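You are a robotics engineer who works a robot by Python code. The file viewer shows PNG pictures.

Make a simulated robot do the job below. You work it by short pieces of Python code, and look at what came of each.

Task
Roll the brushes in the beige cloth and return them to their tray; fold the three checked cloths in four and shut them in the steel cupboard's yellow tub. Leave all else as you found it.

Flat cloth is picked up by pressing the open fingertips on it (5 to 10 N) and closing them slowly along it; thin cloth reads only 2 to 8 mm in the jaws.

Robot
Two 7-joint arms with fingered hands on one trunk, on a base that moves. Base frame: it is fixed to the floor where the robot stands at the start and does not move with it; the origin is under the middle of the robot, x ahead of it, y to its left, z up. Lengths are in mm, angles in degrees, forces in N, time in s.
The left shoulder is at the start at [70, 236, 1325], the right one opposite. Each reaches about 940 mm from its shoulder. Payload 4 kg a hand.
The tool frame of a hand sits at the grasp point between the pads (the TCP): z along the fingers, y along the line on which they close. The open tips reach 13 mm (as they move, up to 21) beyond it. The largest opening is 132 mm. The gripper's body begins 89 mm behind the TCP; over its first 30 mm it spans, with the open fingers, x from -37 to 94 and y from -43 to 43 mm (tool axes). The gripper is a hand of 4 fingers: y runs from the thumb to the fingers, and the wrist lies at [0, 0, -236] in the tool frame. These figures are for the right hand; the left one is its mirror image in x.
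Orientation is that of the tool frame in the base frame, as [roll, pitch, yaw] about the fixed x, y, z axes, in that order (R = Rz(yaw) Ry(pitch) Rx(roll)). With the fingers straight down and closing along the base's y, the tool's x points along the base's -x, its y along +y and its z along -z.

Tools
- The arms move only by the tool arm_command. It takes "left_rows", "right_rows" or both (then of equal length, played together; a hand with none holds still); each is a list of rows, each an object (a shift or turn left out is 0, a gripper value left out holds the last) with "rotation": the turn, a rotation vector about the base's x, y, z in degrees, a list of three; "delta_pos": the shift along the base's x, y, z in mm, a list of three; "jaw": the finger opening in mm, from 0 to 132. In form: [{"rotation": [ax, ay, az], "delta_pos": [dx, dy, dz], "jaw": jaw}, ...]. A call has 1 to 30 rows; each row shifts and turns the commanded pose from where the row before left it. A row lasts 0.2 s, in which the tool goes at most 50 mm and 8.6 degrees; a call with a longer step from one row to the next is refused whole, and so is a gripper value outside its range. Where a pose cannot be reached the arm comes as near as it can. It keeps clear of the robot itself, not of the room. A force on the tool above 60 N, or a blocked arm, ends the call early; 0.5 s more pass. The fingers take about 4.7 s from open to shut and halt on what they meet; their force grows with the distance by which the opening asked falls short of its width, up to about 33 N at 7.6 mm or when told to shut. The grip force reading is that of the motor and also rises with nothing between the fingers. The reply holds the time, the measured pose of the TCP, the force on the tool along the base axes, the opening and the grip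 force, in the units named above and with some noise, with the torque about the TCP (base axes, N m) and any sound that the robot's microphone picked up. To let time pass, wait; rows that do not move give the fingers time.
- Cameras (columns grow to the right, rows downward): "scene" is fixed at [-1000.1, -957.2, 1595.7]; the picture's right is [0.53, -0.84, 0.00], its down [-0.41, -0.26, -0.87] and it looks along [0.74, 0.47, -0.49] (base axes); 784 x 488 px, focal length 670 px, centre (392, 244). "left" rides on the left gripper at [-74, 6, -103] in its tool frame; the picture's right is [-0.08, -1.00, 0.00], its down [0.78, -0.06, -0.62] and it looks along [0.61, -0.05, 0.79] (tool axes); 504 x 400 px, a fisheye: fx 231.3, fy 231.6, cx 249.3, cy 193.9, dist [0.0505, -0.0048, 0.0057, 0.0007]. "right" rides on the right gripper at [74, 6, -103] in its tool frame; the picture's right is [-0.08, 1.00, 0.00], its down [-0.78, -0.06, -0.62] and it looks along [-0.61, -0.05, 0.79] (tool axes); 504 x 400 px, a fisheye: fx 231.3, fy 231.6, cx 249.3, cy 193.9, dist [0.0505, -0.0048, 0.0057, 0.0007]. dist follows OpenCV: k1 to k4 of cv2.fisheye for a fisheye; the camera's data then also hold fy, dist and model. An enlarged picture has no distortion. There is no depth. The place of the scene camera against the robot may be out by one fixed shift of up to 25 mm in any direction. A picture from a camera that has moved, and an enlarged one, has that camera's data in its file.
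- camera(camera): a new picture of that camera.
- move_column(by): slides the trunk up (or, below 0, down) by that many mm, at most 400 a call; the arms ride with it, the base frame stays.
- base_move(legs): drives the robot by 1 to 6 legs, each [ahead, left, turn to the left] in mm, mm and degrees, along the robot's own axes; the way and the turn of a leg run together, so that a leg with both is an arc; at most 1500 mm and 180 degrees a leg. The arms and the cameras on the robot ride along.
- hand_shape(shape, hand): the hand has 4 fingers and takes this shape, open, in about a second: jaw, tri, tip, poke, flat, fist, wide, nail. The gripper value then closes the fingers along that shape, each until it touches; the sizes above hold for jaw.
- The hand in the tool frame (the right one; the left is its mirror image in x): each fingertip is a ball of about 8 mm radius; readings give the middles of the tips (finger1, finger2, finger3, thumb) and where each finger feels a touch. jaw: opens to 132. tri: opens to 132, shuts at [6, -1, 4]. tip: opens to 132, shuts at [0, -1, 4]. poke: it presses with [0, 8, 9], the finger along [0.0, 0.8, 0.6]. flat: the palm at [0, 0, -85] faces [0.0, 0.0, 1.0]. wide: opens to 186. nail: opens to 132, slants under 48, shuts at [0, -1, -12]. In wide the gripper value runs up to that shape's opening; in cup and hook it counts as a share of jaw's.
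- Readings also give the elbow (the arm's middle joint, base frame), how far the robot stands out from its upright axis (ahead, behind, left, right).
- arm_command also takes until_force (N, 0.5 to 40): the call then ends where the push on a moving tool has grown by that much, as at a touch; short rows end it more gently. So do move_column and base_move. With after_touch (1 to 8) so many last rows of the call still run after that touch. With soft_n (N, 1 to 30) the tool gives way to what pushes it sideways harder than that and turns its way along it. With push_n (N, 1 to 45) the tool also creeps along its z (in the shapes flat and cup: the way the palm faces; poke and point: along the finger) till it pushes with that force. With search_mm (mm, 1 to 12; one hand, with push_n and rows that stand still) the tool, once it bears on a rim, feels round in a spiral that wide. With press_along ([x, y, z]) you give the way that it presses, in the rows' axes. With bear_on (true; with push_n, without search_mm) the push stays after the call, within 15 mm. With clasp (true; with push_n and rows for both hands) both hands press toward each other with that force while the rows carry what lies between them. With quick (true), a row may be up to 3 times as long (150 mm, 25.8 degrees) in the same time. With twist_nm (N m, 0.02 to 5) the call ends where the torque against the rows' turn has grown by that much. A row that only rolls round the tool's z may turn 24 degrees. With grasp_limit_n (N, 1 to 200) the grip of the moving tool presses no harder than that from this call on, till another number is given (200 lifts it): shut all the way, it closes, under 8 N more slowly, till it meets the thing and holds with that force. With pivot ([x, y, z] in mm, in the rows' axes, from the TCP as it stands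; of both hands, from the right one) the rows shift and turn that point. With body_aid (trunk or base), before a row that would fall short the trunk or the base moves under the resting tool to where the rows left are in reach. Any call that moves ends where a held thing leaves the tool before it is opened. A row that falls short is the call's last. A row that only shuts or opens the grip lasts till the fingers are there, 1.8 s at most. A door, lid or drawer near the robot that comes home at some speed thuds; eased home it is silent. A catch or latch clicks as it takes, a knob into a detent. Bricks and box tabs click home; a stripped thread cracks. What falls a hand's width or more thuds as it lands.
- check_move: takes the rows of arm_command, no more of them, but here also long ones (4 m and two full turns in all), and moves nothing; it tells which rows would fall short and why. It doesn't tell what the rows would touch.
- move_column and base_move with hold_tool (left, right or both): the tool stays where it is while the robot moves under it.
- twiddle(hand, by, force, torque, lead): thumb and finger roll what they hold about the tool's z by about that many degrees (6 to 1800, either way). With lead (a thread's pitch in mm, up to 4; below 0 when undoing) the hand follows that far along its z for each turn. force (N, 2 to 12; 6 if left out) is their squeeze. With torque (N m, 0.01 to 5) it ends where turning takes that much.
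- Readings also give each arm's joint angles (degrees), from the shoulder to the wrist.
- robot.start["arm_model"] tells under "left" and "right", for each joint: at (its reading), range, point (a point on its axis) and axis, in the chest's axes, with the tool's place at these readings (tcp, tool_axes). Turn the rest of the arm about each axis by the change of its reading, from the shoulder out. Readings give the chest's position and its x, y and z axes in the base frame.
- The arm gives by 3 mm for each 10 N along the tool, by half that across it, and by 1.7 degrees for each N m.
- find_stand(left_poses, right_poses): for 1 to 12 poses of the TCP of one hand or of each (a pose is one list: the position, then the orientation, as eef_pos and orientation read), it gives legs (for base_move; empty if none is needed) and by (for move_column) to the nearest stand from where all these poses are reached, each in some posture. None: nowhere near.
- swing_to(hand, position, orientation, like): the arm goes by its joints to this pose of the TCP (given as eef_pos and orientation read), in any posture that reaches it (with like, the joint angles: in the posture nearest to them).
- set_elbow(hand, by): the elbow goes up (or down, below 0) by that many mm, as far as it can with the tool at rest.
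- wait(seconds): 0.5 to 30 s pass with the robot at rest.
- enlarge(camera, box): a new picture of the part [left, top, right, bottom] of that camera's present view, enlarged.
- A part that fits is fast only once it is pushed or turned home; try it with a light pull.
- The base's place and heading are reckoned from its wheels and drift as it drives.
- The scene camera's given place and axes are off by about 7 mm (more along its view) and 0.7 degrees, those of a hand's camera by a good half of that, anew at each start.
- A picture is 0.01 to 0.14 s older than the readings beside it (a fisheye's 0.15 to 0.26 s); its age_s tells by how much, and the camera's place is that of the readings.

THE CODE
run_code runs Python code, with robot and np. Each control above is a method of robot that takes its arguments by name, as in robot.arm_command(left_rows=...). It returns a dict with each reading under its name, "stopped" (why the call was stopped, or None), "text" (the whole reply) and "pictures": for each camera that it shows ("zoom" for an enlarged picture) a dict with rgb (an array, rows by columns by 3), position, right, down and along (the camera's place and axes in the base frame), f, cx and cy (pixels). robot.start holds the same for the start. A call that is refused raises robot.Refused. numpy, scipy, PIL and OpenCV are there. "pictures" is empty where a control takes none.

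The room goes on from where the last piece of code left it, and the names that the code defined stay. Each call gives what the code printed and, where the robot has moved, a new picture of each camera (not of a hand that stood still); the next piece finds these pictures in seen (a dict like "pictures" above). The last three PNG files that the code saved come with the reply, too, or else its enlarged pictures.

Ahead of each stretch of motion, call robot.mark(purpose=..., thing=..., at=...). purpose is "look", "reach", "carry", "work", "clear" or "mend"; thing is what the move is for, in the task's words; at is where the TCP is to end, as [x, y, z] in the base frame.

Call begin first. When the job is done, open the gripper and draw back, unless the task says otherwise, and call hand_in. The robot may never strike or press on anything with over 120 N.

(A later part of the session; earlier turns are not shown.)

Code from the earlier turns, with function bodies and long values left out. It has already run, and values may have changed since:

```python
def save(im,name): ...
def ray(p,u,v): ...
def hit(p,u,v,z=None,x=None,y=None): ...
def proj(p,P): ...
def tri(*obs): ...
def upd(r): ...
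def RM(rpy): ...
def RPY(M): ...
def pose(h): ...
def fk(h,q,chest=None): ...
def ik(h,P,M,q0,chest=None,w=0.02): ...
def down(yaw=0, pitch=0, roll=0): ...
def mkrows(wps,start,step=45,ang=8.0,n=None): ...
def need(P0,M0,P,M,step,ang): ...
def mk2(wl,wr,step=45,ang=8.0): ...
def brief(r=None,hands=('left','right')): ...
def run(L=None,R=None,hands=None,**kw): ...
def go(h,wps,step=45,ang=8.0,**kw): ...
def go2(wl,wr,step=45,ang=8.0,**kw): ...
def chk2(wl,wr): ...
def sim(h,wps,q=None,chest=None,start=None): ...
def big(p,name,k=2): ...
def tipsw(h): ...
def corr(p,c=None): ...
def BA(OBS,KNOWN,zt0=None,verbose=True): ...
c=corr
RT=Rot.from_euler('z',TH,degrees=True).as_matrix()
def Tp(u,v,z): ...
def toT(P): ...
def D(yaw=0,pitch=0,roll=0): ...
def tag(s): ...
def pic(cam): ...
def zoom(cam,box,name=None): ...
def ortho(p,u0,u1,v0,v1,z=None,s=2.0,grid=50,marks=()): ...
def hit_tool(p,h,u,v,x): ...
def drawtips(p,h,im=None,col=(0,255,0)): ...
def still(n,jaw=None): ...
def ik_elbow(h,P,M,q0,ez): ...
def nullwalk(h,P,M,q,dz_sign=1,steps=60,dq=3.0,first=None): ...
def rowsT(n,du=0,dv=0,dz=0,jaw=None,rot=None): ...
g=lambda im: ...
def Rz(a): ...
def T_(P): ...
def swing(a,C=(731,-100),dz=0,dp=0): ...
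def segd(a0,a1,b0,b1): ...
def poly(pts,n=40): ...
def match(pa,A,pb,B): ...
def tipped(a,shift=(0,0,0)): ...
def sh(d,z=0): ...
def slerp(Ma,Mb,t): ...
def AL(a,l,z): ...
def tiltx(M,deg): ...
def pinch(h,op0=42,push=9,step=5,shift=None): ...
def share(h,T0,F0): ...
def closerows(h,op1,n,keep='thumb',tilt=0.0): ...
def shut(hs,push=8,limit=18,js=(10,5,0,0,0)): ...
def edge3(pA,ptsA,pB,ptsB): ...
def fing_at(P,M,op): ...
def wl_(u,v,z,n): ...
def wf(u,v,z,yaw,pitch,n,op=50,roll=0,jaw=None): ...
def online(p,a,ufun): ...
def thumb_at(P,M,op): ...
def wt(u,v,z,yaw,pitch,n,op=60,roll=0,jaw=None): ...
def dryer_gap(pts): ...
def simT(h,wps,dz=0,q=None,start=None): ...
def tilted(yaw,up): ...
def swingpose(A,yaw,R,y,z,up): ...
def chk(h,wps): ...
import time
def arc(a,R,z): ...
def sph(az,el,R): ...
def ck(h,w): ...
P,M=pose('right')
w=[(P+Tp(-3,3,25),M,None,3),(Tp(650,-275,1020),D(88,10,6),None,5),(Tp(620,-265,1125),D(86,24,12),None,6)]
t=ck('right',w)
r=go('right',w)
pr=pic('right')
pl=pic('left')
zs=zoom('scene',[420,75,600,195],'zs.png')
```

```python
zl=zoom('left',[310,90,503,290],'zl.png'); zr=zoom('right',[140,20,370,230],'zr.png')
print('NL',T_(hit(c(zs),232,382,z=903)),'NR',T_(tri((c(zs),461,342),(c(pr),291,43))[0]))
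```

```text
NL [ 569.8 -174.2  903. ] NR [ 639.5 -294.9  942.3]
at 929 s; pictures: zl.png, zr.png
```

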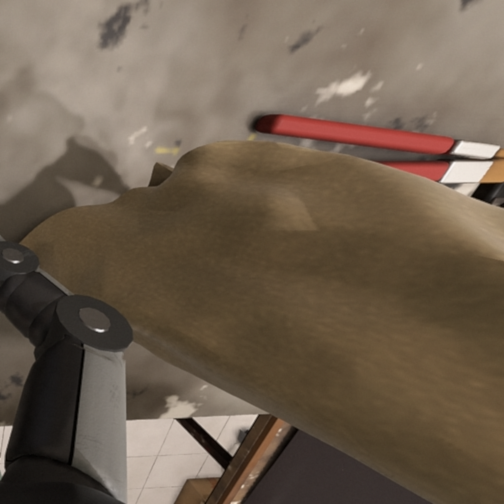

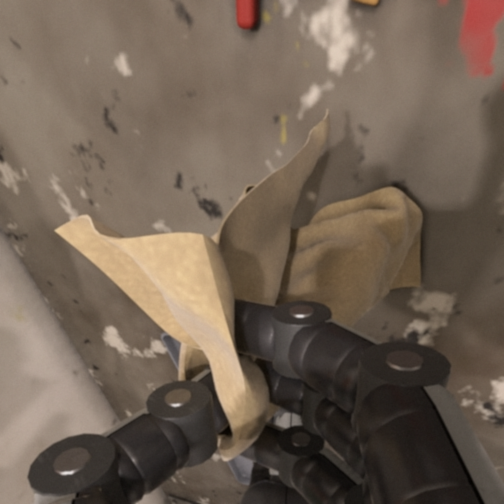

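```python
def H(head,pitch,spin=0,roll=0): return RT@Rz(head)@down(spin,pitch,roll)
print(np.round(RT.T@H(-35,70)[:,2],2),np.round(RT.T@H(-35,70)[:,1],2))
robot.mark(purpose='mend',thing='beige cloth',at=list(map(float,Tp(610,-185,1015))))
wl=[(Tp(600,-80,1010),H(-20,40),50,5),(Tp(555,-120,1020),H(-35,68),60,8)]
wr=[(Tp(635,-245,1175),D(55,30,14),None,5),(Tp(645,-210,1200),D(-5,35,15),None,8)]
r=chk2(wl,wr)
if 'every row' in r['text']:
    r=go2(wl,wr); brief(r); pr=pic('right'); pl=pic('left'); big(pl,'l.png'); zs=zoom('scene',[410,45,590,185],'zs.png')
```

```text
[ 0.77 -0.54 -0.34] [0.57 0.82 0.  ]
every row is in reach
left fingertips at the last pose, as now bent (base frame): [[565.0, -174.0, 1039.0], [559.0, -169.0, 1018.0], [552.0, -163.0, 997.0], [520.0, -210.0, 1018.0]]
right fingertips at the last pose, as now bent (base frame): [[598.0, -282.0, 1185.0], [619.0, -275.0, 1197.0], [635.0, -289.0, 1211.0], [616.0, -292.0, 1197.0]]
l p [536.0, -185.6, 1019.3] o [179.9, 68.0, 137.8] F [-1.1, 1.1, 0.6] op 59.0 g 0.0 q [-25, -4, 3, 118, -40, -26, 90]
r p [615.3, -286.3, 1199.1] o [162.1, 33.2, 167.5] F [0.5, -0.4, 0.8] op 0.0 g 14.2 q [92, 32, -90, 118, -71, -30, 82]
  > left joints allow a turn about the tool's z of: [290.0, -30.0]
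  > right joints allow a turn about the tool's z of: [90.0, -270.0]
  > stops so far: 1, the hardest at 64 N
l p [536.0, -185.6, 1019.3] o [179.9, 68.0, 137.8] F [-1.1, 1.1, 0.6] op 59.0 g 0.0 q [-25, -4, 3, 118, -40, -26, 90]
r p [615.3, -286.3, 1199.1] o [162.1, 33.2, 167.5] F [0.5, -0.4, 0.8] op 0.0 g 14.2 q [92, 32, -90, 118, -71, -30, 82]
  > left joints allow a turn about the tool's z of: [290.0, -30.0]
  > right joints allow a turn about the tool's z of: [90.0, -270.0]
  > stops so far: 1, the hardest at 64 N
at 933 s; pictures: scene, right, left, l.png, zs.png
```

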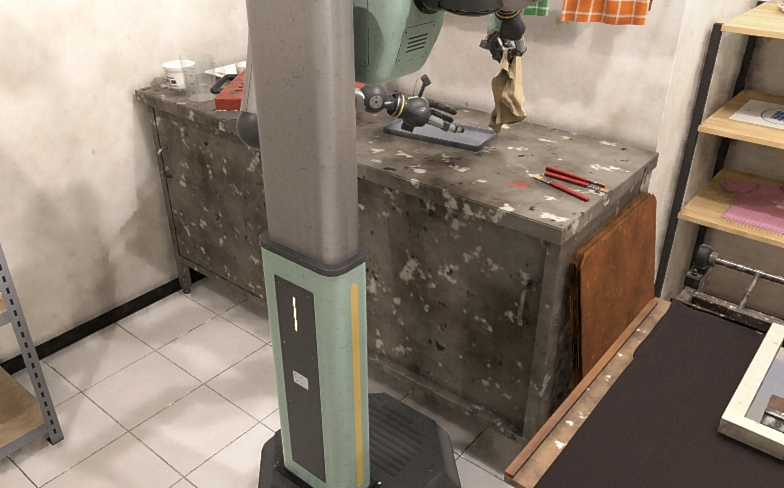

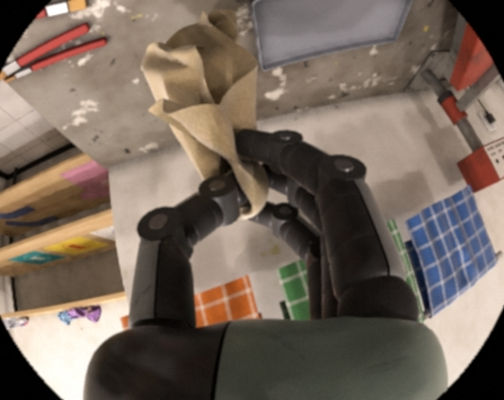

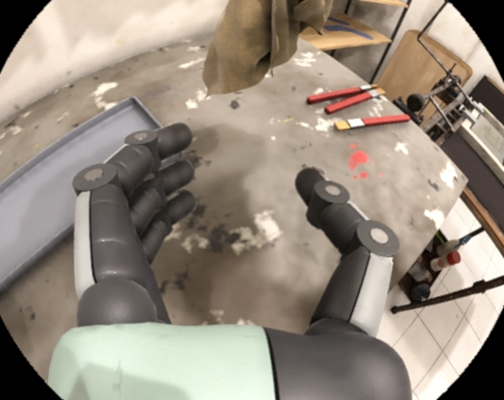

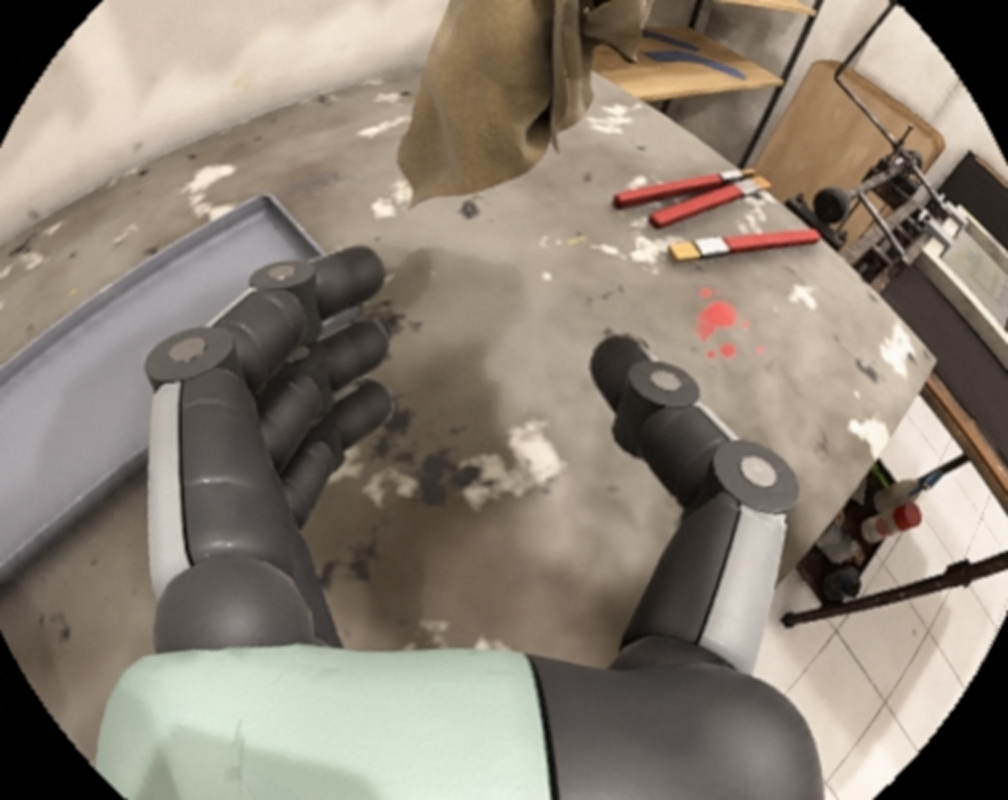

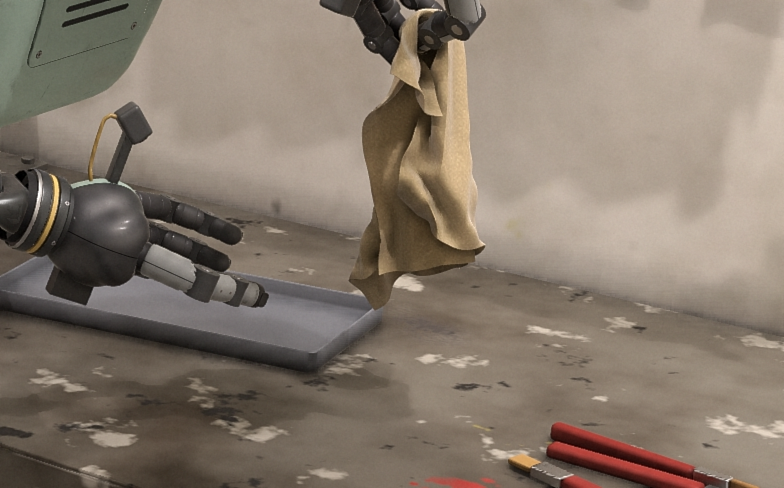

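```python
zl=zoom('left',[190,0,340,120],'zl.png'); zr=zoom('right',[120,0,290,170],'zr.png'); zs=zoom('scene',[465,55,565,140],'zs.png')
```

```text
at 935 s; pictures: zl.png, zr.png, zs.png
```

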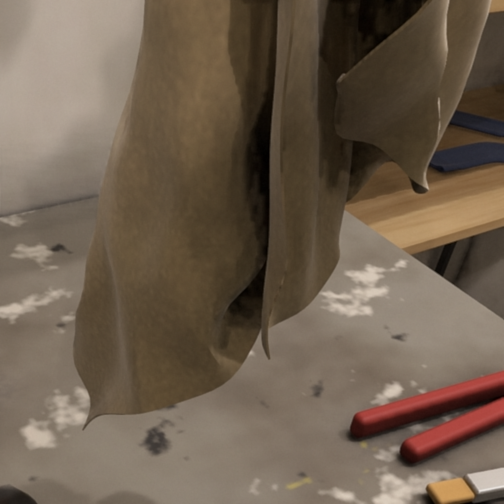

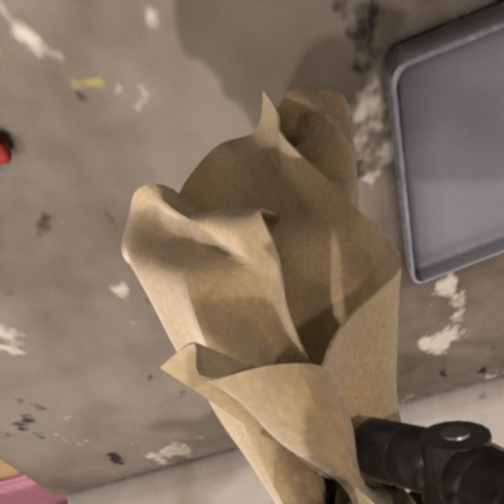

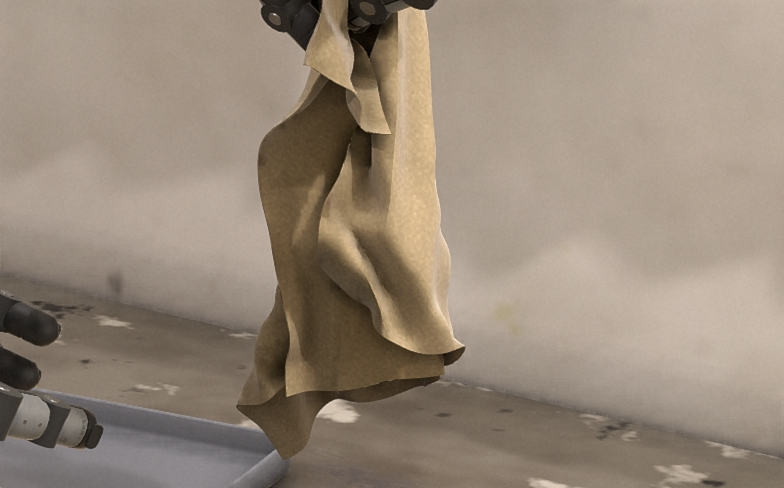

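```python
P,e=tri((c(zs),286,396),(c(zl),269,358),(c(zr),264,91)); print('NR',T_(P),e); NR=T_(P)
edge3(zs,[(289,350),(285,310),(274,260),(260,190),(259,150)],zl,[(269,358),(268,290),(272,200),(275,100),(278,0)])
edge3(zs,[(320,392),(360,387),(400,380),(440,377)],zr,[(264,91),(258,125),(235,140),(205,155),(185,180),(180,195)])
print('FL?',T_(tri((c(zs),465,348),(c(zl),424,190))[0]))
```

```text
NR [ 636.  -202.3 1017. ] [1.6, 2.3, 2.2]
(289, 350) [ 639.5 -201.5 1038.5] [0.0, 0.0]
(285, 310) [ 639.  -198.1 1056.9] [0.0, 0.0]
(274, 260) [ 636.5 -191.6 1079.6] [0.1, 0.1]
(260, 190) [ 632.2 -183.1 1102.4] [8.7, 8.7]
(259, 150) [ 631.5 -180.2 1111.5] [17.3, 17.3]
(320, 392) [ 649.4 -213.9 1018.5] [0.1, 0.1]
(360, 387) [ 652.4 -232.8 1024.3] [0.1, 0.1]
(400, 380) [ 662.2 -245.4 1026.9] [2.3, 2.3]
(440, 377) [ 670.5 -252.3 1024.4] [11.0, 11.0]
FL? [ 657.8 -279.5 1045.8]
at 935 s; pictures: none, as the robot has not moved
```

```python
M=H(-45,70); d=M[:,2]; G=Tp(651,-217,1042)
w=[(G-55*d,M,28,6),(G,M,26,4)]
t=ck('left',w); print(t)
if 'every row' in t:
    r=go('left',w,grasp_limit_n=12); brief(None,('left',)); pl=pic('left'); big(pl,'l.png'); zs=zoom('scene',[465,55,565,140],'zs.png')
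```

```text
every row is in reach
l p [620.5, -293.9, 1042.3] o [-179.6, 70.0, 128.4] F [-1.4, 1.2, 0.5] op 25.8 g 0.0 q [-4, -6, -5, 102, -42, -30, 91]
  > left joints allow a turn about the tool's z of: [340.0, -10.0]
  > stops so far: 1, the hardest at 64 N
l p [620.5, -293.9, 1042.3] o [-179.6, 70.0, 128.4] F [-1.4, 1.2, 0.5] op 25.8 g 0.0 q [-4, -6, -5, 102, -42, -30, 91]
at 938 s; pictures: scene, left, l.png, zs.png
```

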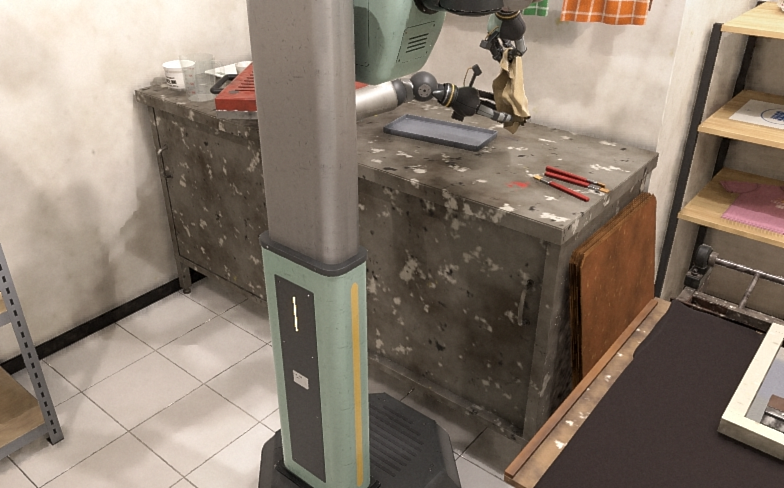

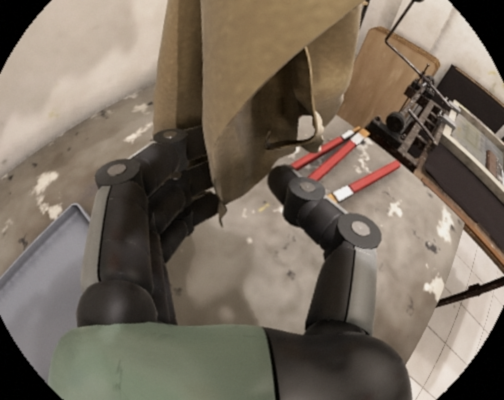

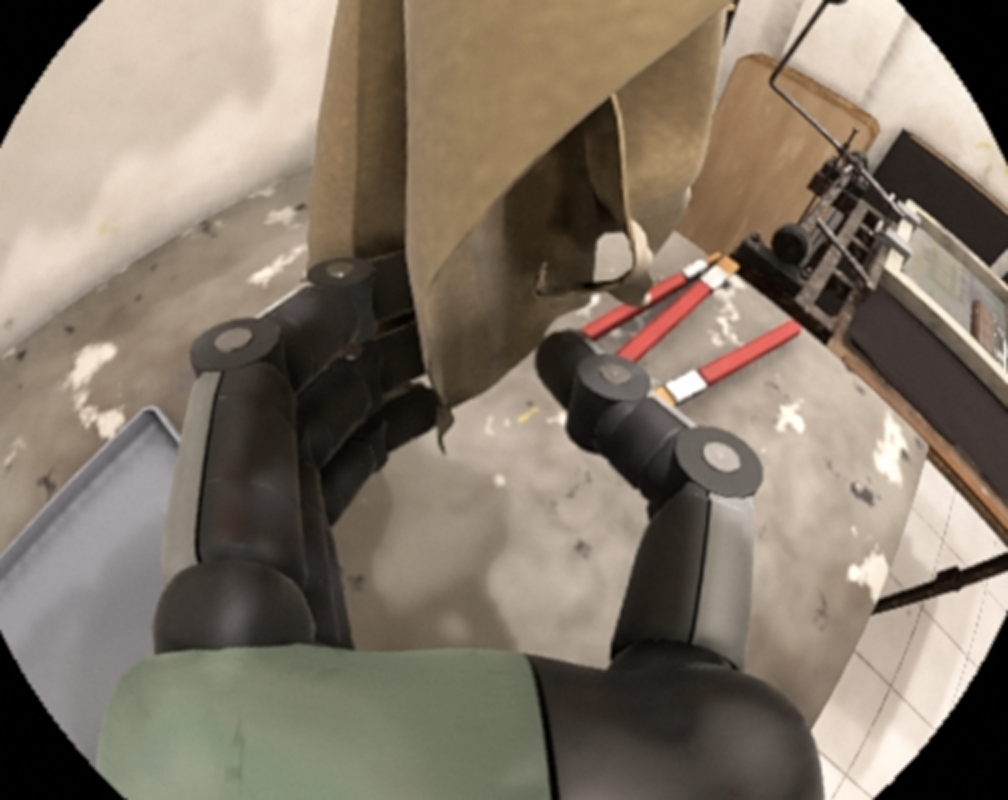

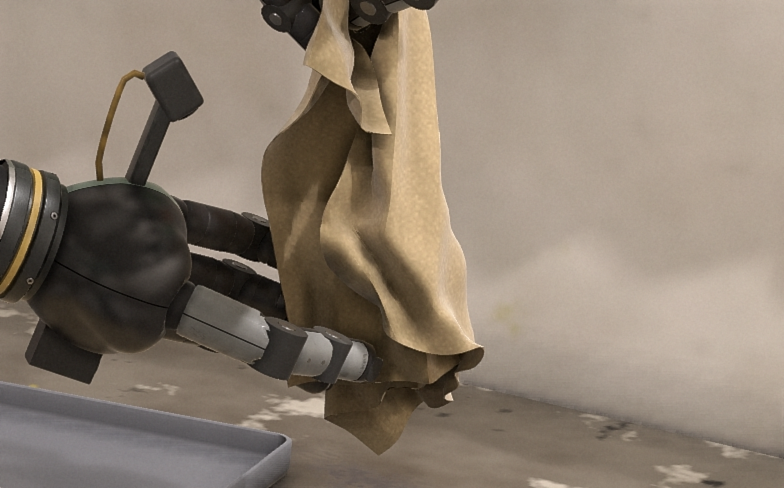

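```python
r=run(L=[dict(delta_pos=[0,0,0],rotation=[0,0,0],jaw=j) for j in (20,14,8,3,0,0,0)],grasp_limit_n=12); brief(None,('left',))
robot.mark(purpose='mend',thing='beige cloth',at=list(map(float,Tp(600,-95,1165))))
wl=[(Tp(625,-150,1085),H(-30,58,-25),None,6),(Tp(600,-95,1160),D(-90,42,-4),None,8)]
wr=[(Tp(625,-260,1190),D(-35,30,14),None,6),(Tp(600,-295,1160),D(-72,26,12),None,8)]
r=chk2(wl,wr)
if 'every row' in r['text']:
    r=go2(wl,wr); brief(r); pr=pic('right'); pl=pic('left'); zs=zoom('scene',[410,45,600,190],'zs.png')
```

```text
l p [620.3, -294.3, 1042.2] o [-179.6, 70.0, 128.5] F [-1.2, 1.2, 0.2] op 2.5 g 12.0 q [-4, -6, -5, 102, -42, -30, 91]
  > left joints allow a turn about the tool's z of: [340.0, -10.0]
  > stops so far: 1, the hardest at 64 N
l p [620.3, -294.3, 1042.2] o [-179.6, 70.0, 128.5] F [-1.2, 1.2, 0.2] op 2.5 g 12.0 q [-4, -6, -5, 102, -42, -30, 91]
every row is in reach
left fingertips at the last pose, as now bent (base frame): [[585.0, -190.0, 1162.0], [595.0, -168.0, 1163.0], [593.0, -145.0, 1159.0], [581.0, -166.0, 1156.0]]
right fingertips at the last pose, as now bent (base frame): [[555.0, -343.0, 1157.0], [573.0, -362.0, 1159.0], [566.0, -387.0, 1157.0], [557.0, -366.0, 1157.0]]
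l p [583.7, -172.7, 1161.1] o [137.6, 2.9, 80.0] F [-2.2, -17.4, -0.5] op 0.0 g 12.1 q [6, -1, -15, 132, -45, -98, 56]
r p [560.3, -358.0, 1161.2] o [151.6, -2.9, 104.9] F [0.8, 18.0, 0.4] op 0.0 g 14.2 q [88, 44, -88, 126, -73, -24, 147]
  > left joints allow a turn about the tool's z of: [60.0, -130.0]
  > right joints allow a turn about the tool's z of: [20.0, -320.0]
  > stops so far: 1, the hardest at 64 N
l p [583.7, -172.7, 1161.1] o [137.6, 2.9, 80.0] F [-2.2, -17.4, -0.5] op 0.0 g 12.1 q [6, -1, -15, 132, -45, -98, 56]
r p [560.3, -358.0, 1161.2] o [151.6, -2.9, 104.9] F [0.8, 18.0, 0.4] op 0.0 g 14.2 q [88, 44, -88, 126, -73, -24, 147]
  > left joints allow a turn about the tool's z of: [60.0, -130.0]
  > right joints allow a turn about the tool's z of: [20.0, -320.0]
  > stops so far: 1, the hardest at 64 N
at 946 s; pictures: scene, right, left, zs.png
```

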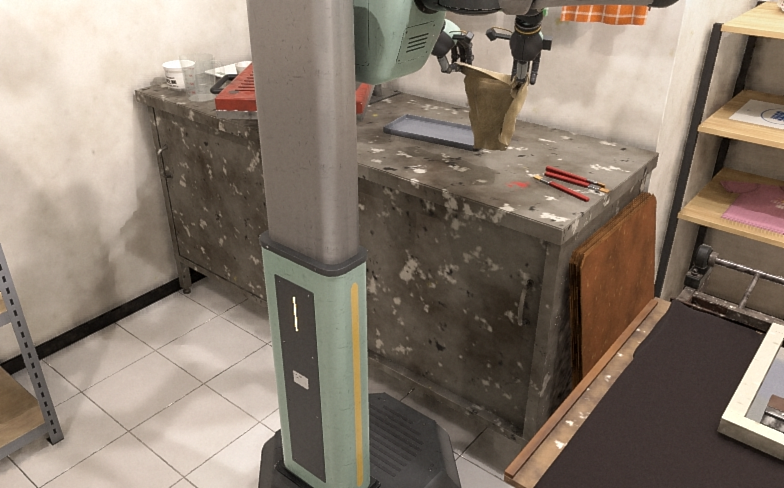

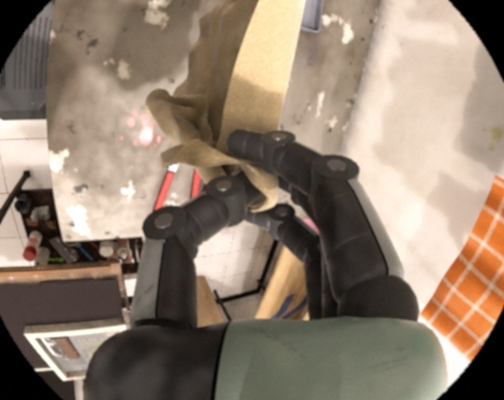

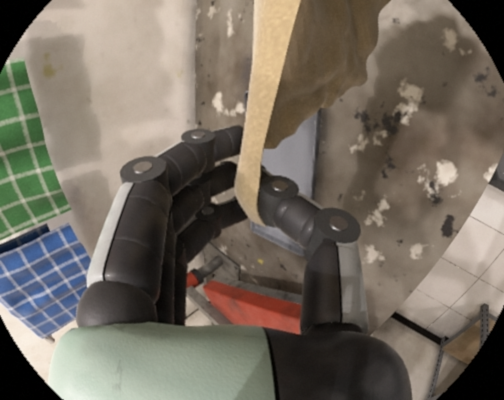

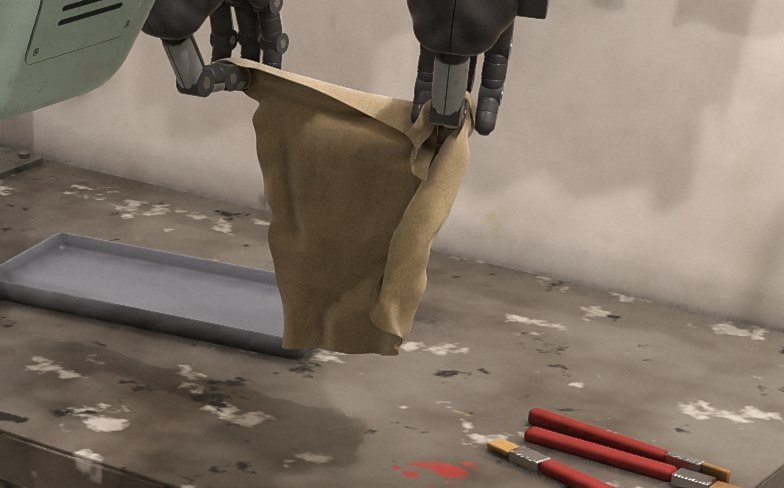

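```python
wl=[(Tp(602,-112,1170),D(-90,45,-4),None,2),(Tp(625,-150,1235),D(-90,60,-4),None,5),(Tp(625,-150,1235),D(-90,60,-4),None,4),(Tp(625,-150,1235),D(-90,60,-4),None,4)]
wr=[(Tp(600,-275,1150),D(-72,26,16),None,2),(Tp(612,-215,1090),D(-72,22,42),None,5),(Tp(612,-218,1088),D(-72,22,44),30,4),(Tp(595,-310,1075),D(-72,22,55),40,4)]
r=chk2(wl,wr)
if 'every row' in r['text']:
    r=go2(wl,wr); brief(r); pr=pic('right'); big(pr,'r.png'); zs=zoom('scene',[410,25,600,190],'zs.png')
else:
    r=go2(wl[:1],wr[:1]); brief(r)
```

```text
every row is in reach
left fingertips at the last pose, as now bent (base frame): [[607.0, -242.0, 1239.0], [613.0, -219.0, 1240.0], [610.0, -196.0, 1234.0], [601.0, -218.0, 1229.0]]
right fingertips at the last pose, as now bent (base frame): [[539.0, -370.0, 1084.0], [568.0, -378.0, 1077.0], [563.0, -399.0, 1057.0], [553.0, -386.0, 1073.0]]
l p [602.8, -218.2, 1233.7] o [120.3, 2.2, 80.1] F [-0.8, 0.7, 0.3] op 0.0 g 12.0 q [27, 15, -37, 132, -53, -98, 91]
r p [553.0, -386.1, 1074.0] o [132.5, -36.8, 128.8] F [-1.4, 0.9, 0.1] op 39.2 g 0.1 q [61, 65, -89, 107, -23, 17, 99]
  > left joints allow a turn about the tool's z of: [270.0, -90.0]
  > right joints allow a turn about the tool's z of: [80.0, -280.0]
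  > stops so far: 1, the hardest at 64 N
l p [602.8, -218.2, 1233.7] o [120.3, 2.2, 80.1] F [-0.8, 0.7, 0.3] op 0.0 g 12.0 q [27, 15, -37, 132, -53, -98, 91]
r p [553.0, -386.1, 1074.0] o [132.5, -36.8, 128.8] F [-1.4, 0.9, 0.1] op 39.2 g 0.1 q [61, 65, -89, 107, -23, 17, 99]
  > left joints allow a turn about the tool's z of: [270.0, -90.0]
  > right joints allow a turn about the tool's z of: [80.0, -280.0]
  > stops so far: 1, the hardest at 64 N
at 952 s; pictures: scene, right, left, r.png, zs.png
```

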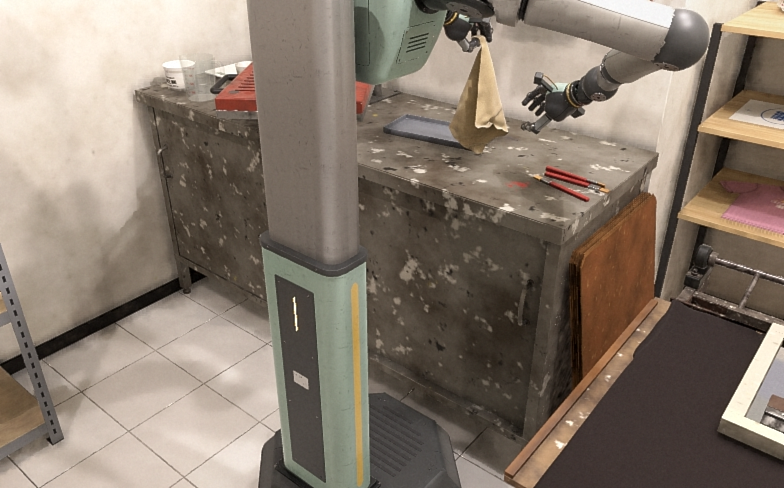

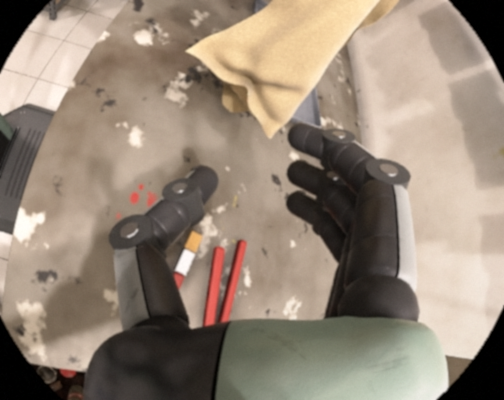

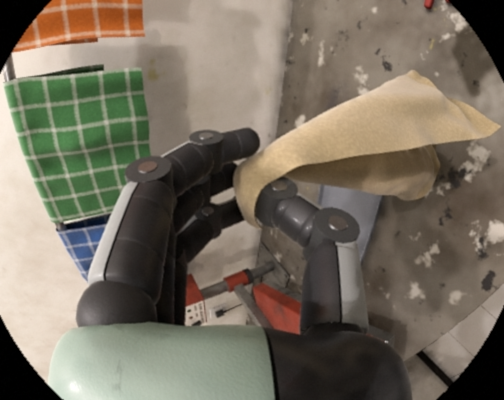

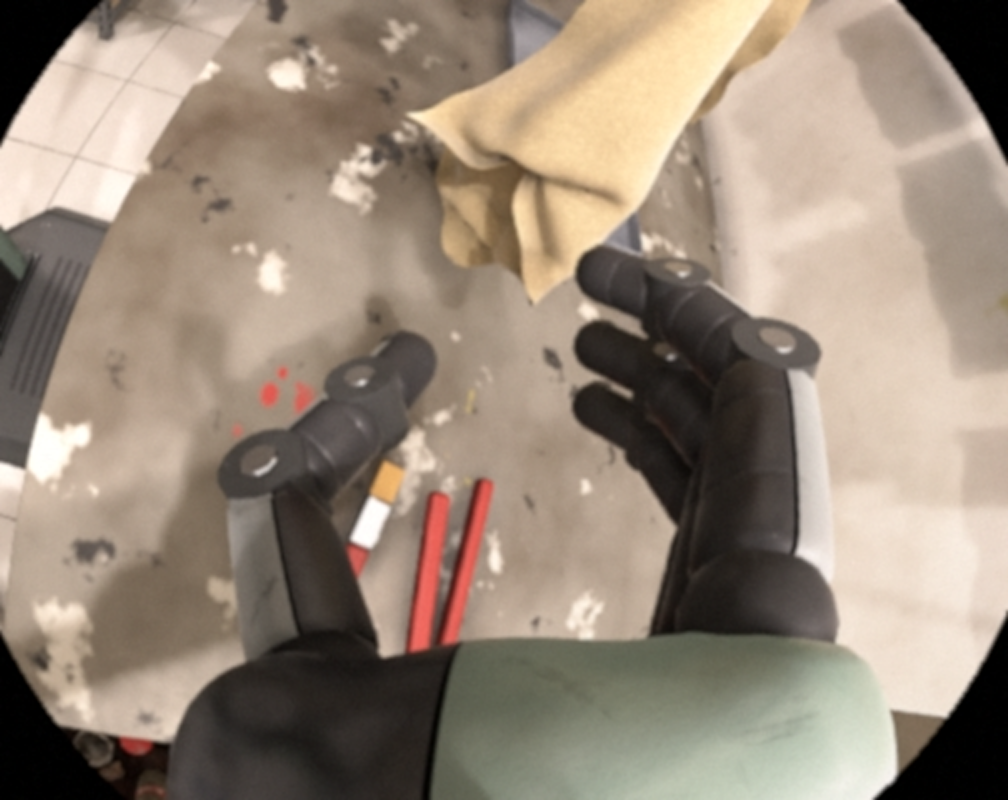

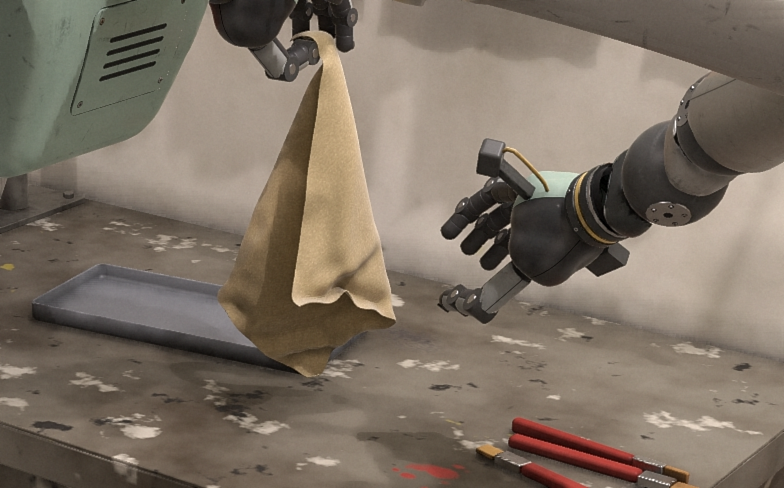

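```python
pl=pic('left')
P,e=tri((c(zs),293,304),(c(pr),206,57.5),(c(pl),500,126)); print('FR',T_(P),e)
P,e=tri((c(zs),347,291),(c(pr),263,87)); print('mid',T_(P),e)
P,e=tri((c(zs),396,321),(c(pr),268,151)); print('fold',T_(P),e)
edge3(zs,[(297,260),(302,200),(308,150)],pr,[(206,57.5),(235,46),(260,32),(280,15),(292,0)])
```

```text
FR [ 546.8 -197.6 1029.2] [12.3, 12.9, 10.5]
mid [ 627.2 -188.3 1018.7] [0.2, 0.2]
fold [ 662.6 -229.9  986.5] [8.1, 8.1]
(297, 260) [ 594.7 -154.4 1048.2] [0.1, 0.1]
(302, 200) [ 597.  -154.5 1100.3] [1.7, 1.7]
(308, 150) [ 593.2 -165.2 1126.2] [22.1, 22.1]
at 955 s; pictures: none, as the robot has not moved
```

```python
upd(robot.wait(seconds=3))
zs=zoom('scene',[440,70,550,160],'zs.png'); zr=zoom('right',[180,0,380,170],'zr.png'); pl=pic('left'); big(pl,'l.png')
```

```text
at 961 s; pictures: scene, zs.png, zr.png, l.png
```

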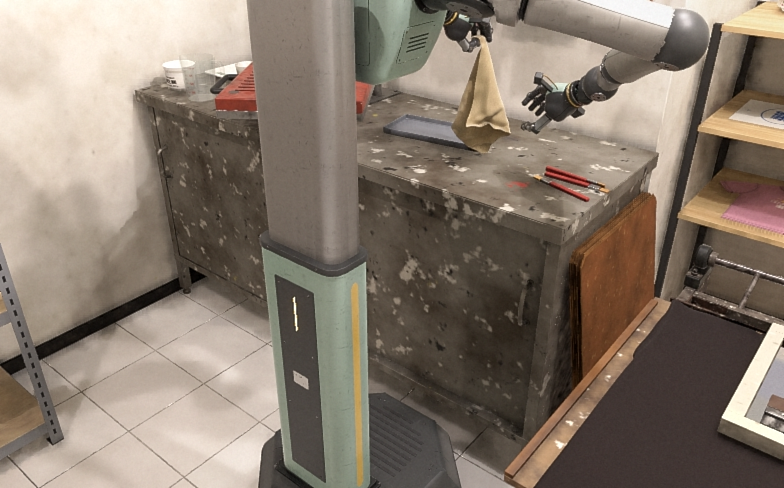

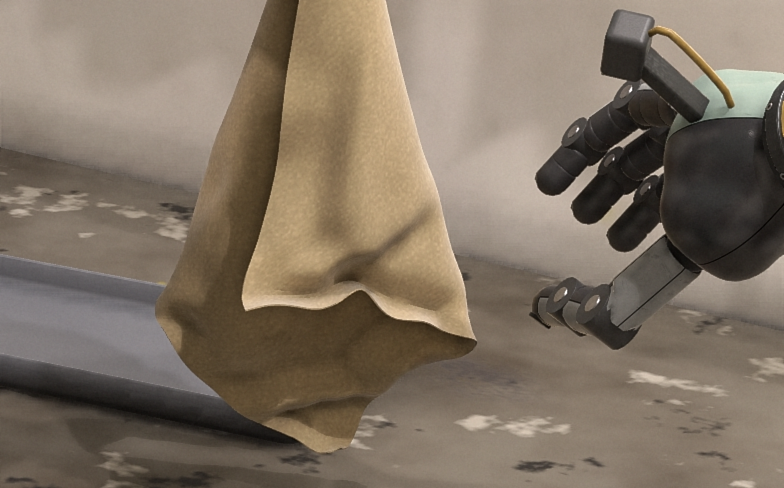

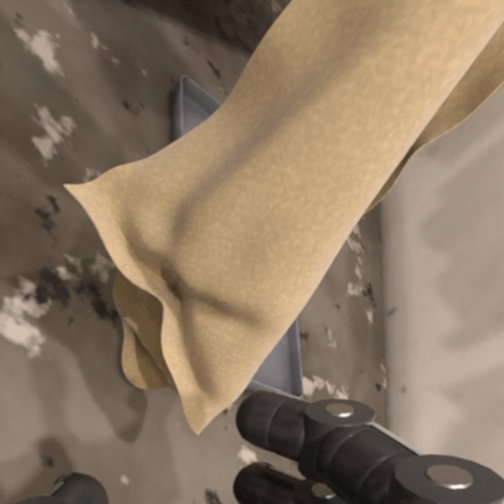

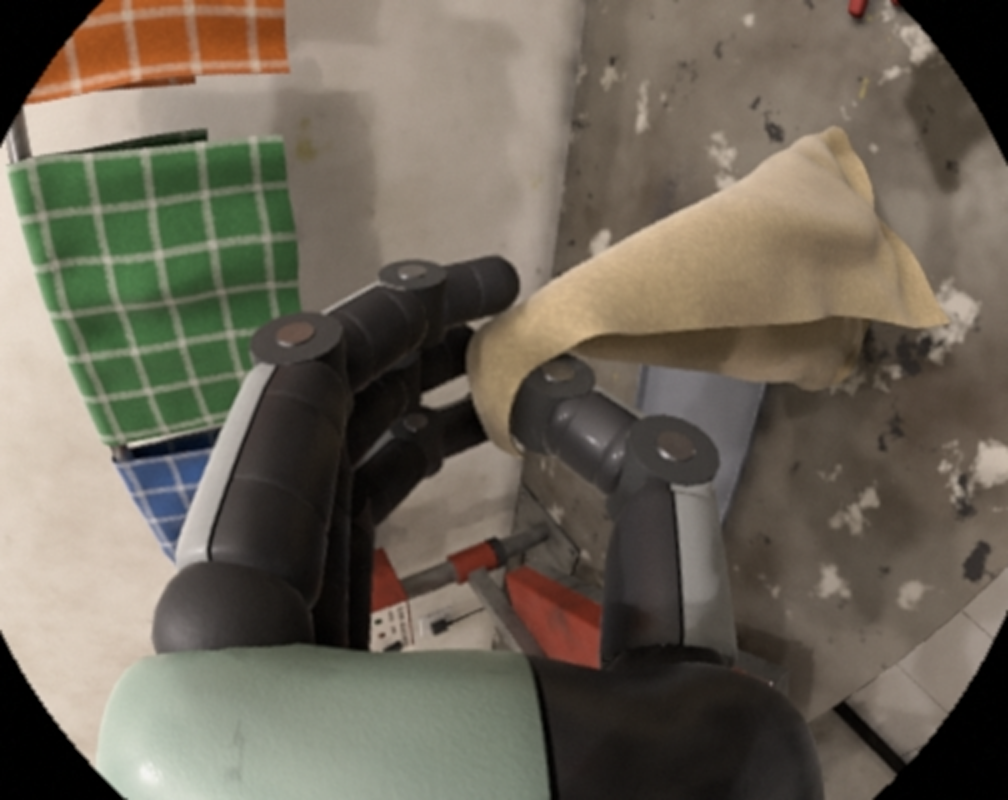

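```python
robot.mark(purpose='mend',thing='beige cloth',at=list(map(float,Tp(600,-200,1005))))
for hd in (-20,-10,0):
    wl=[(Tp(640,-165,1215),D(-80,56,-4),None,5),(Tp(650,-180,1198),D(-70,52,-4),None,7)]
    wr=[(Tp(535,-270,1045),H(15,50,-40),45,5),(Tp(525,-195,1025),H(hd,65,0),50,7)]
    r=chk2(wl+[(wl[-1][0],wl[-1][1],None,5)],wr+[(Tp(620,-215,1005),H(hd,65,0),50,5)])
    if 'every row' in r['text']: break
print(hd)
if 'every row' in r['text']:
    r=go2(wl,wr); brief(r); upd(robot.wait(seconds=1.5)); pr=pic('right'); pl=pic('left'); big(pr,'r.png'); big(pl,'l.png'); zs=zoom('scene',[440,80,570,180],'zs.png')
```

```text
right hand would fall short: row 12, 13, 14, 15 (row 12: the arm would meet the robot's body; short by 11.0 mm and 6.0 degrees; another posture of the arm reaches the last pose; with body_aid the robot looks for a place from which the rows are in reach)
left fingertips at the last pose, as now bent (base frame): [[628.0, -278.0, 1206.0], [635.0, -255.0, 1202.0], [626.0, -234.0, 1192.0], [622.0, -258.0, 1195.0]]
right fingertips at the last pose, as now bent (base frame): [[599.0, -261.0, 981.0], [607.0, -265.0, 1002.0], [616.0, -270.0, 1023.0], [580.0, -317.0, 1003.0]]
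every row is in reach
left fingertips at the last pose, as now bent (base frame): [[628.0, -278.0, 1206.0], [635.0, -255.0, 1202.0], [626.0, -234.0, 1192.0], [622.0, -258.0, 1195.0]]
right fingertips at the last pose, as now bent (base frame): [[594.0, -260.0, 981.0], [603.0, -263.0, 1002.0], [612.0, -266.0, 1023.0], [585.0, -318.0, 1003.0]]
-10
l p [624.8, -257.4, 1198.5] o [130.0, 18.1, 92.3] F [-1.1, 0.9, -0.3] op 0.0 g 11.9 q [29, 10, -39, 121, -46, -96, 105]
r p [498.8, -257.4, 1023.4] o [-179.8, 64.6, 163.1] F [1.0, -0.5, 1.4] op 49.2 g 0.1 q [-18, -6, -54, 108, 66, -14, -110]
  > left joints allow a turn about the tool's z of: [290.0, -130.0]
  > right joints allow a turn about the tool's z of: [0.0, -60.0]
  > stops so far: 1, the hardest at 64 N
l p [624.8, -257.4, 1198.5] o [130.0, 18.1, 92.3] F [-1.1, 0.9, -0.3] op 0.0 g 11.9 q [29, 10, -39, 121, -46, -96, 105]
r p [498.8, -257.4, 1023.4] o [-179.8, 64.6, 163.1] F [1.0, -0.5, 1.4] op 49.2 g 0.1 q [-18, -6, -54, 108, 66, -14, -110]
  > left joints allow a turn about the tool's z of: [290.0, -130.0]
  > right joints allow a turn about the tool's z of: [0.0, -60.0]
  > stops so far: 1, the hardest at 64 N
at 970 s; pictures: scene, right, left, r.png, l.png, zs.png
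```

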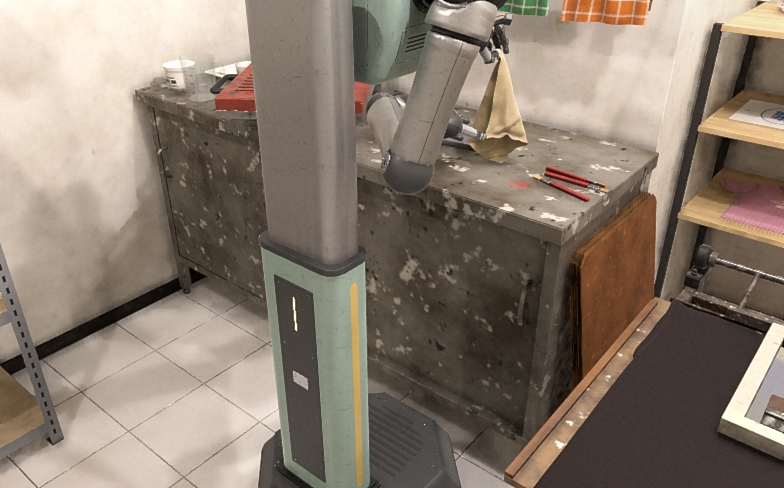

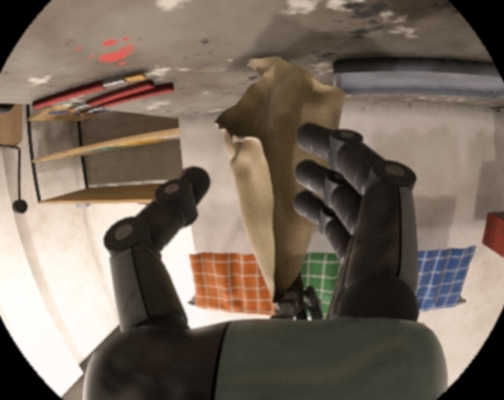

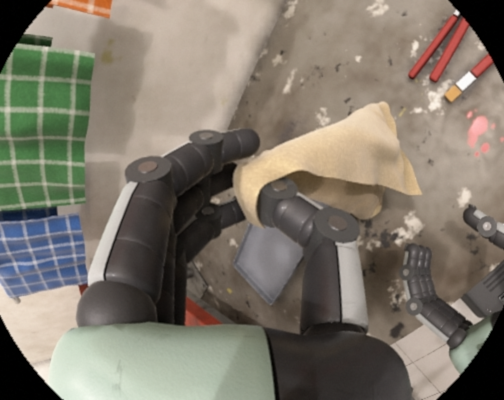

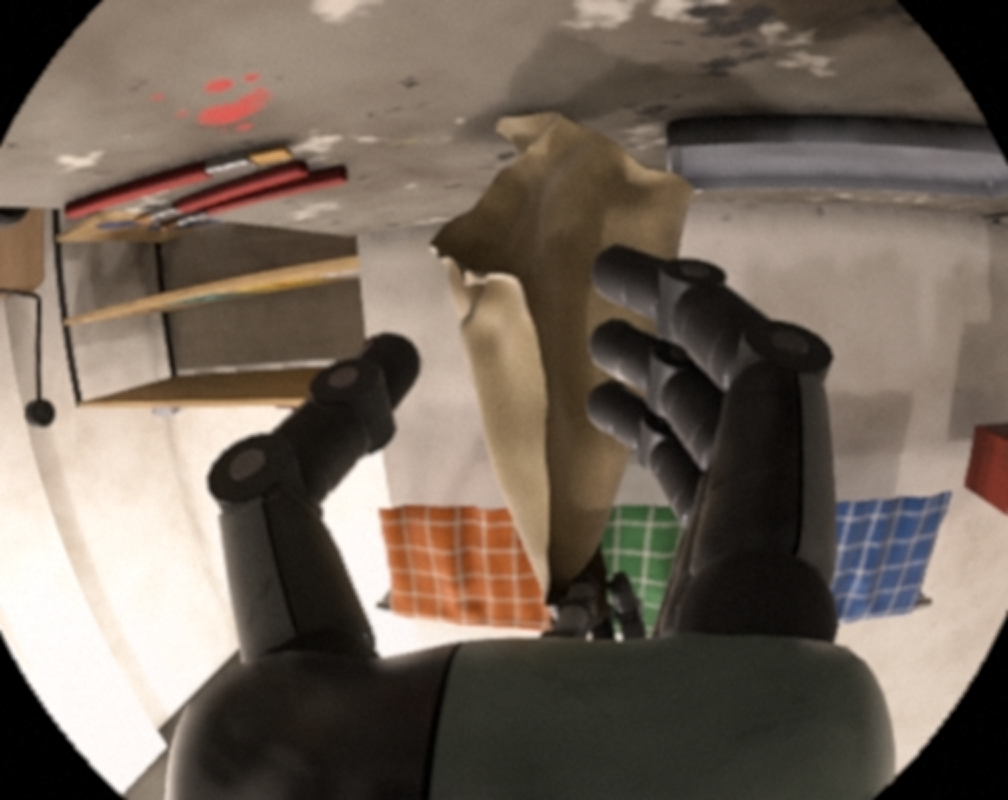

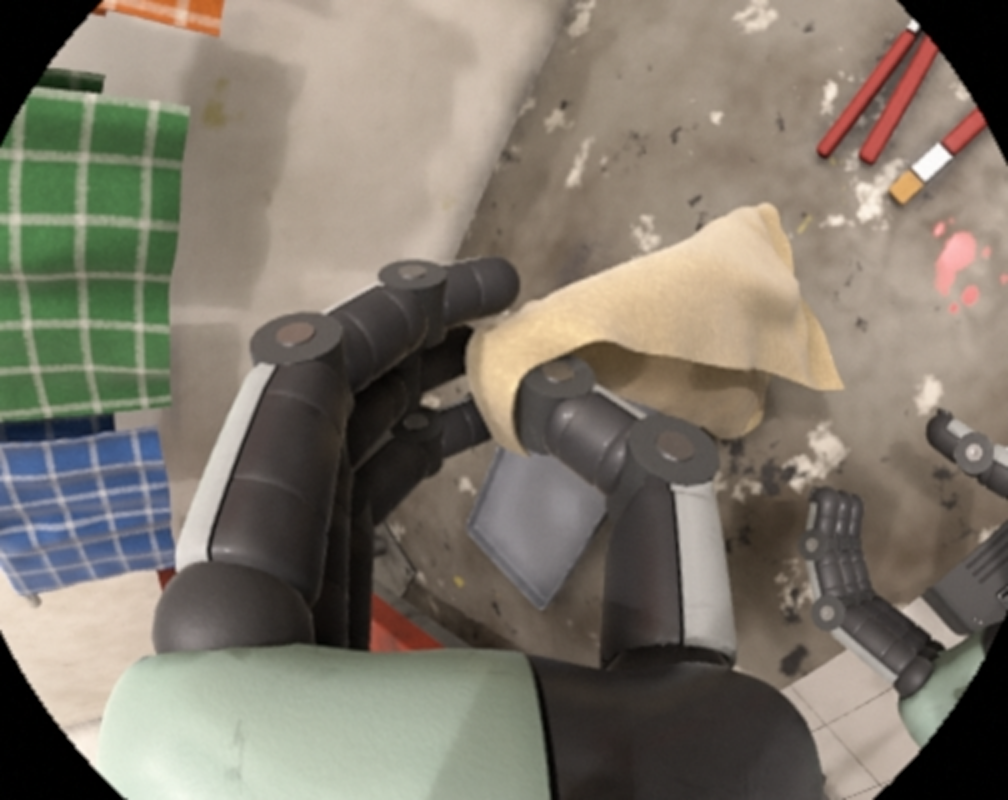

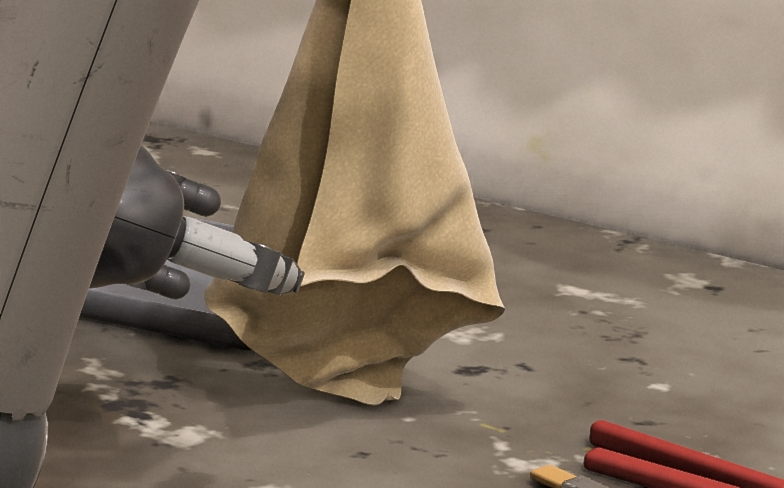

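```python
P,e=tri((c(pr),519/2,282/2),(c(pl),843/2,389/2)); print('FR',T_(P),e); FR=T_(P)
P,e=tri((c(zs),403,265),(c(pr),470/2,312/2)); print('mid',T_(P),e)
P,e=tri((c(zs),504,309),(c(pr),431/2,246/2),(c(pl),772/2,204/2)); print('fold',T_(P),e)
edge3(zs,[(305,240),(315,200)],pr,[(519/2,282/2),(533/2,325/2),(543/2,380/2),(547/2,440/2)])
```

```text
FR [ 578.8 -202.8 1000.9] [6.4, 6.4]
mid [ 632.5 -236.7 1006.9] [9.0, 9.0]
fold [ 685.5 -273.4  969.6] [4.0, 5.0, 1.8]
(305, 240) [ 600.8 -197.6 1011.7] [0.0, 0.0]
(315, 200) [ 611.3 -195.7 1030.8] [0.0, 0.0]
at 970 s; pictures: none, as the robot has not moved
```

```python
P,e=tri((c(pr),519/2,282/2),(c(zs),297,289)); print('FR',T_(P),e)
M=H(-10,65); G=Tp(620,-208,1018)
w=[(G-50*M[:,2],M,46,3),(G,M,36,4)]
t=ck('right',w); print(t)
if 'every row' in t:
    r=go('right',w,grasp_limit_n=12); brief(None,('right',)); pr=pic('right'); pl=pic('left'); big(pr,'r.png'); zl=zoom('left',[320,90,480,250],'zl.png'); zs=zoom('scene',[440,80,570,180],'zs.png')
```

```text
FR [ 585.8 -201.   995.7] [6.6, 6.6]
every row is in reach
r p [589.6, -280.7, 1019.2] o [180.0, 65.4, 163.0] F [0.7, -0.6, 1.1] op 35.8 g 0.1 q [-5, -6, -48, 99, 63, -22, -104]
  > right joints allow a turn about the tool's z of: [0.0, -80.0]
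  > stops so far: 1, the hardest at 64 N
r p [589.6, -280.7, 1019.2] o [180.0, 65.4, 163.0] F [0.7, -0.6, 1.1] op 35.8 g 0.1 q [-5, -6, -48, 99, 63, -22, -104]
at 973 s; pictures: scene, right, r.png, zl.png, zs.png
```

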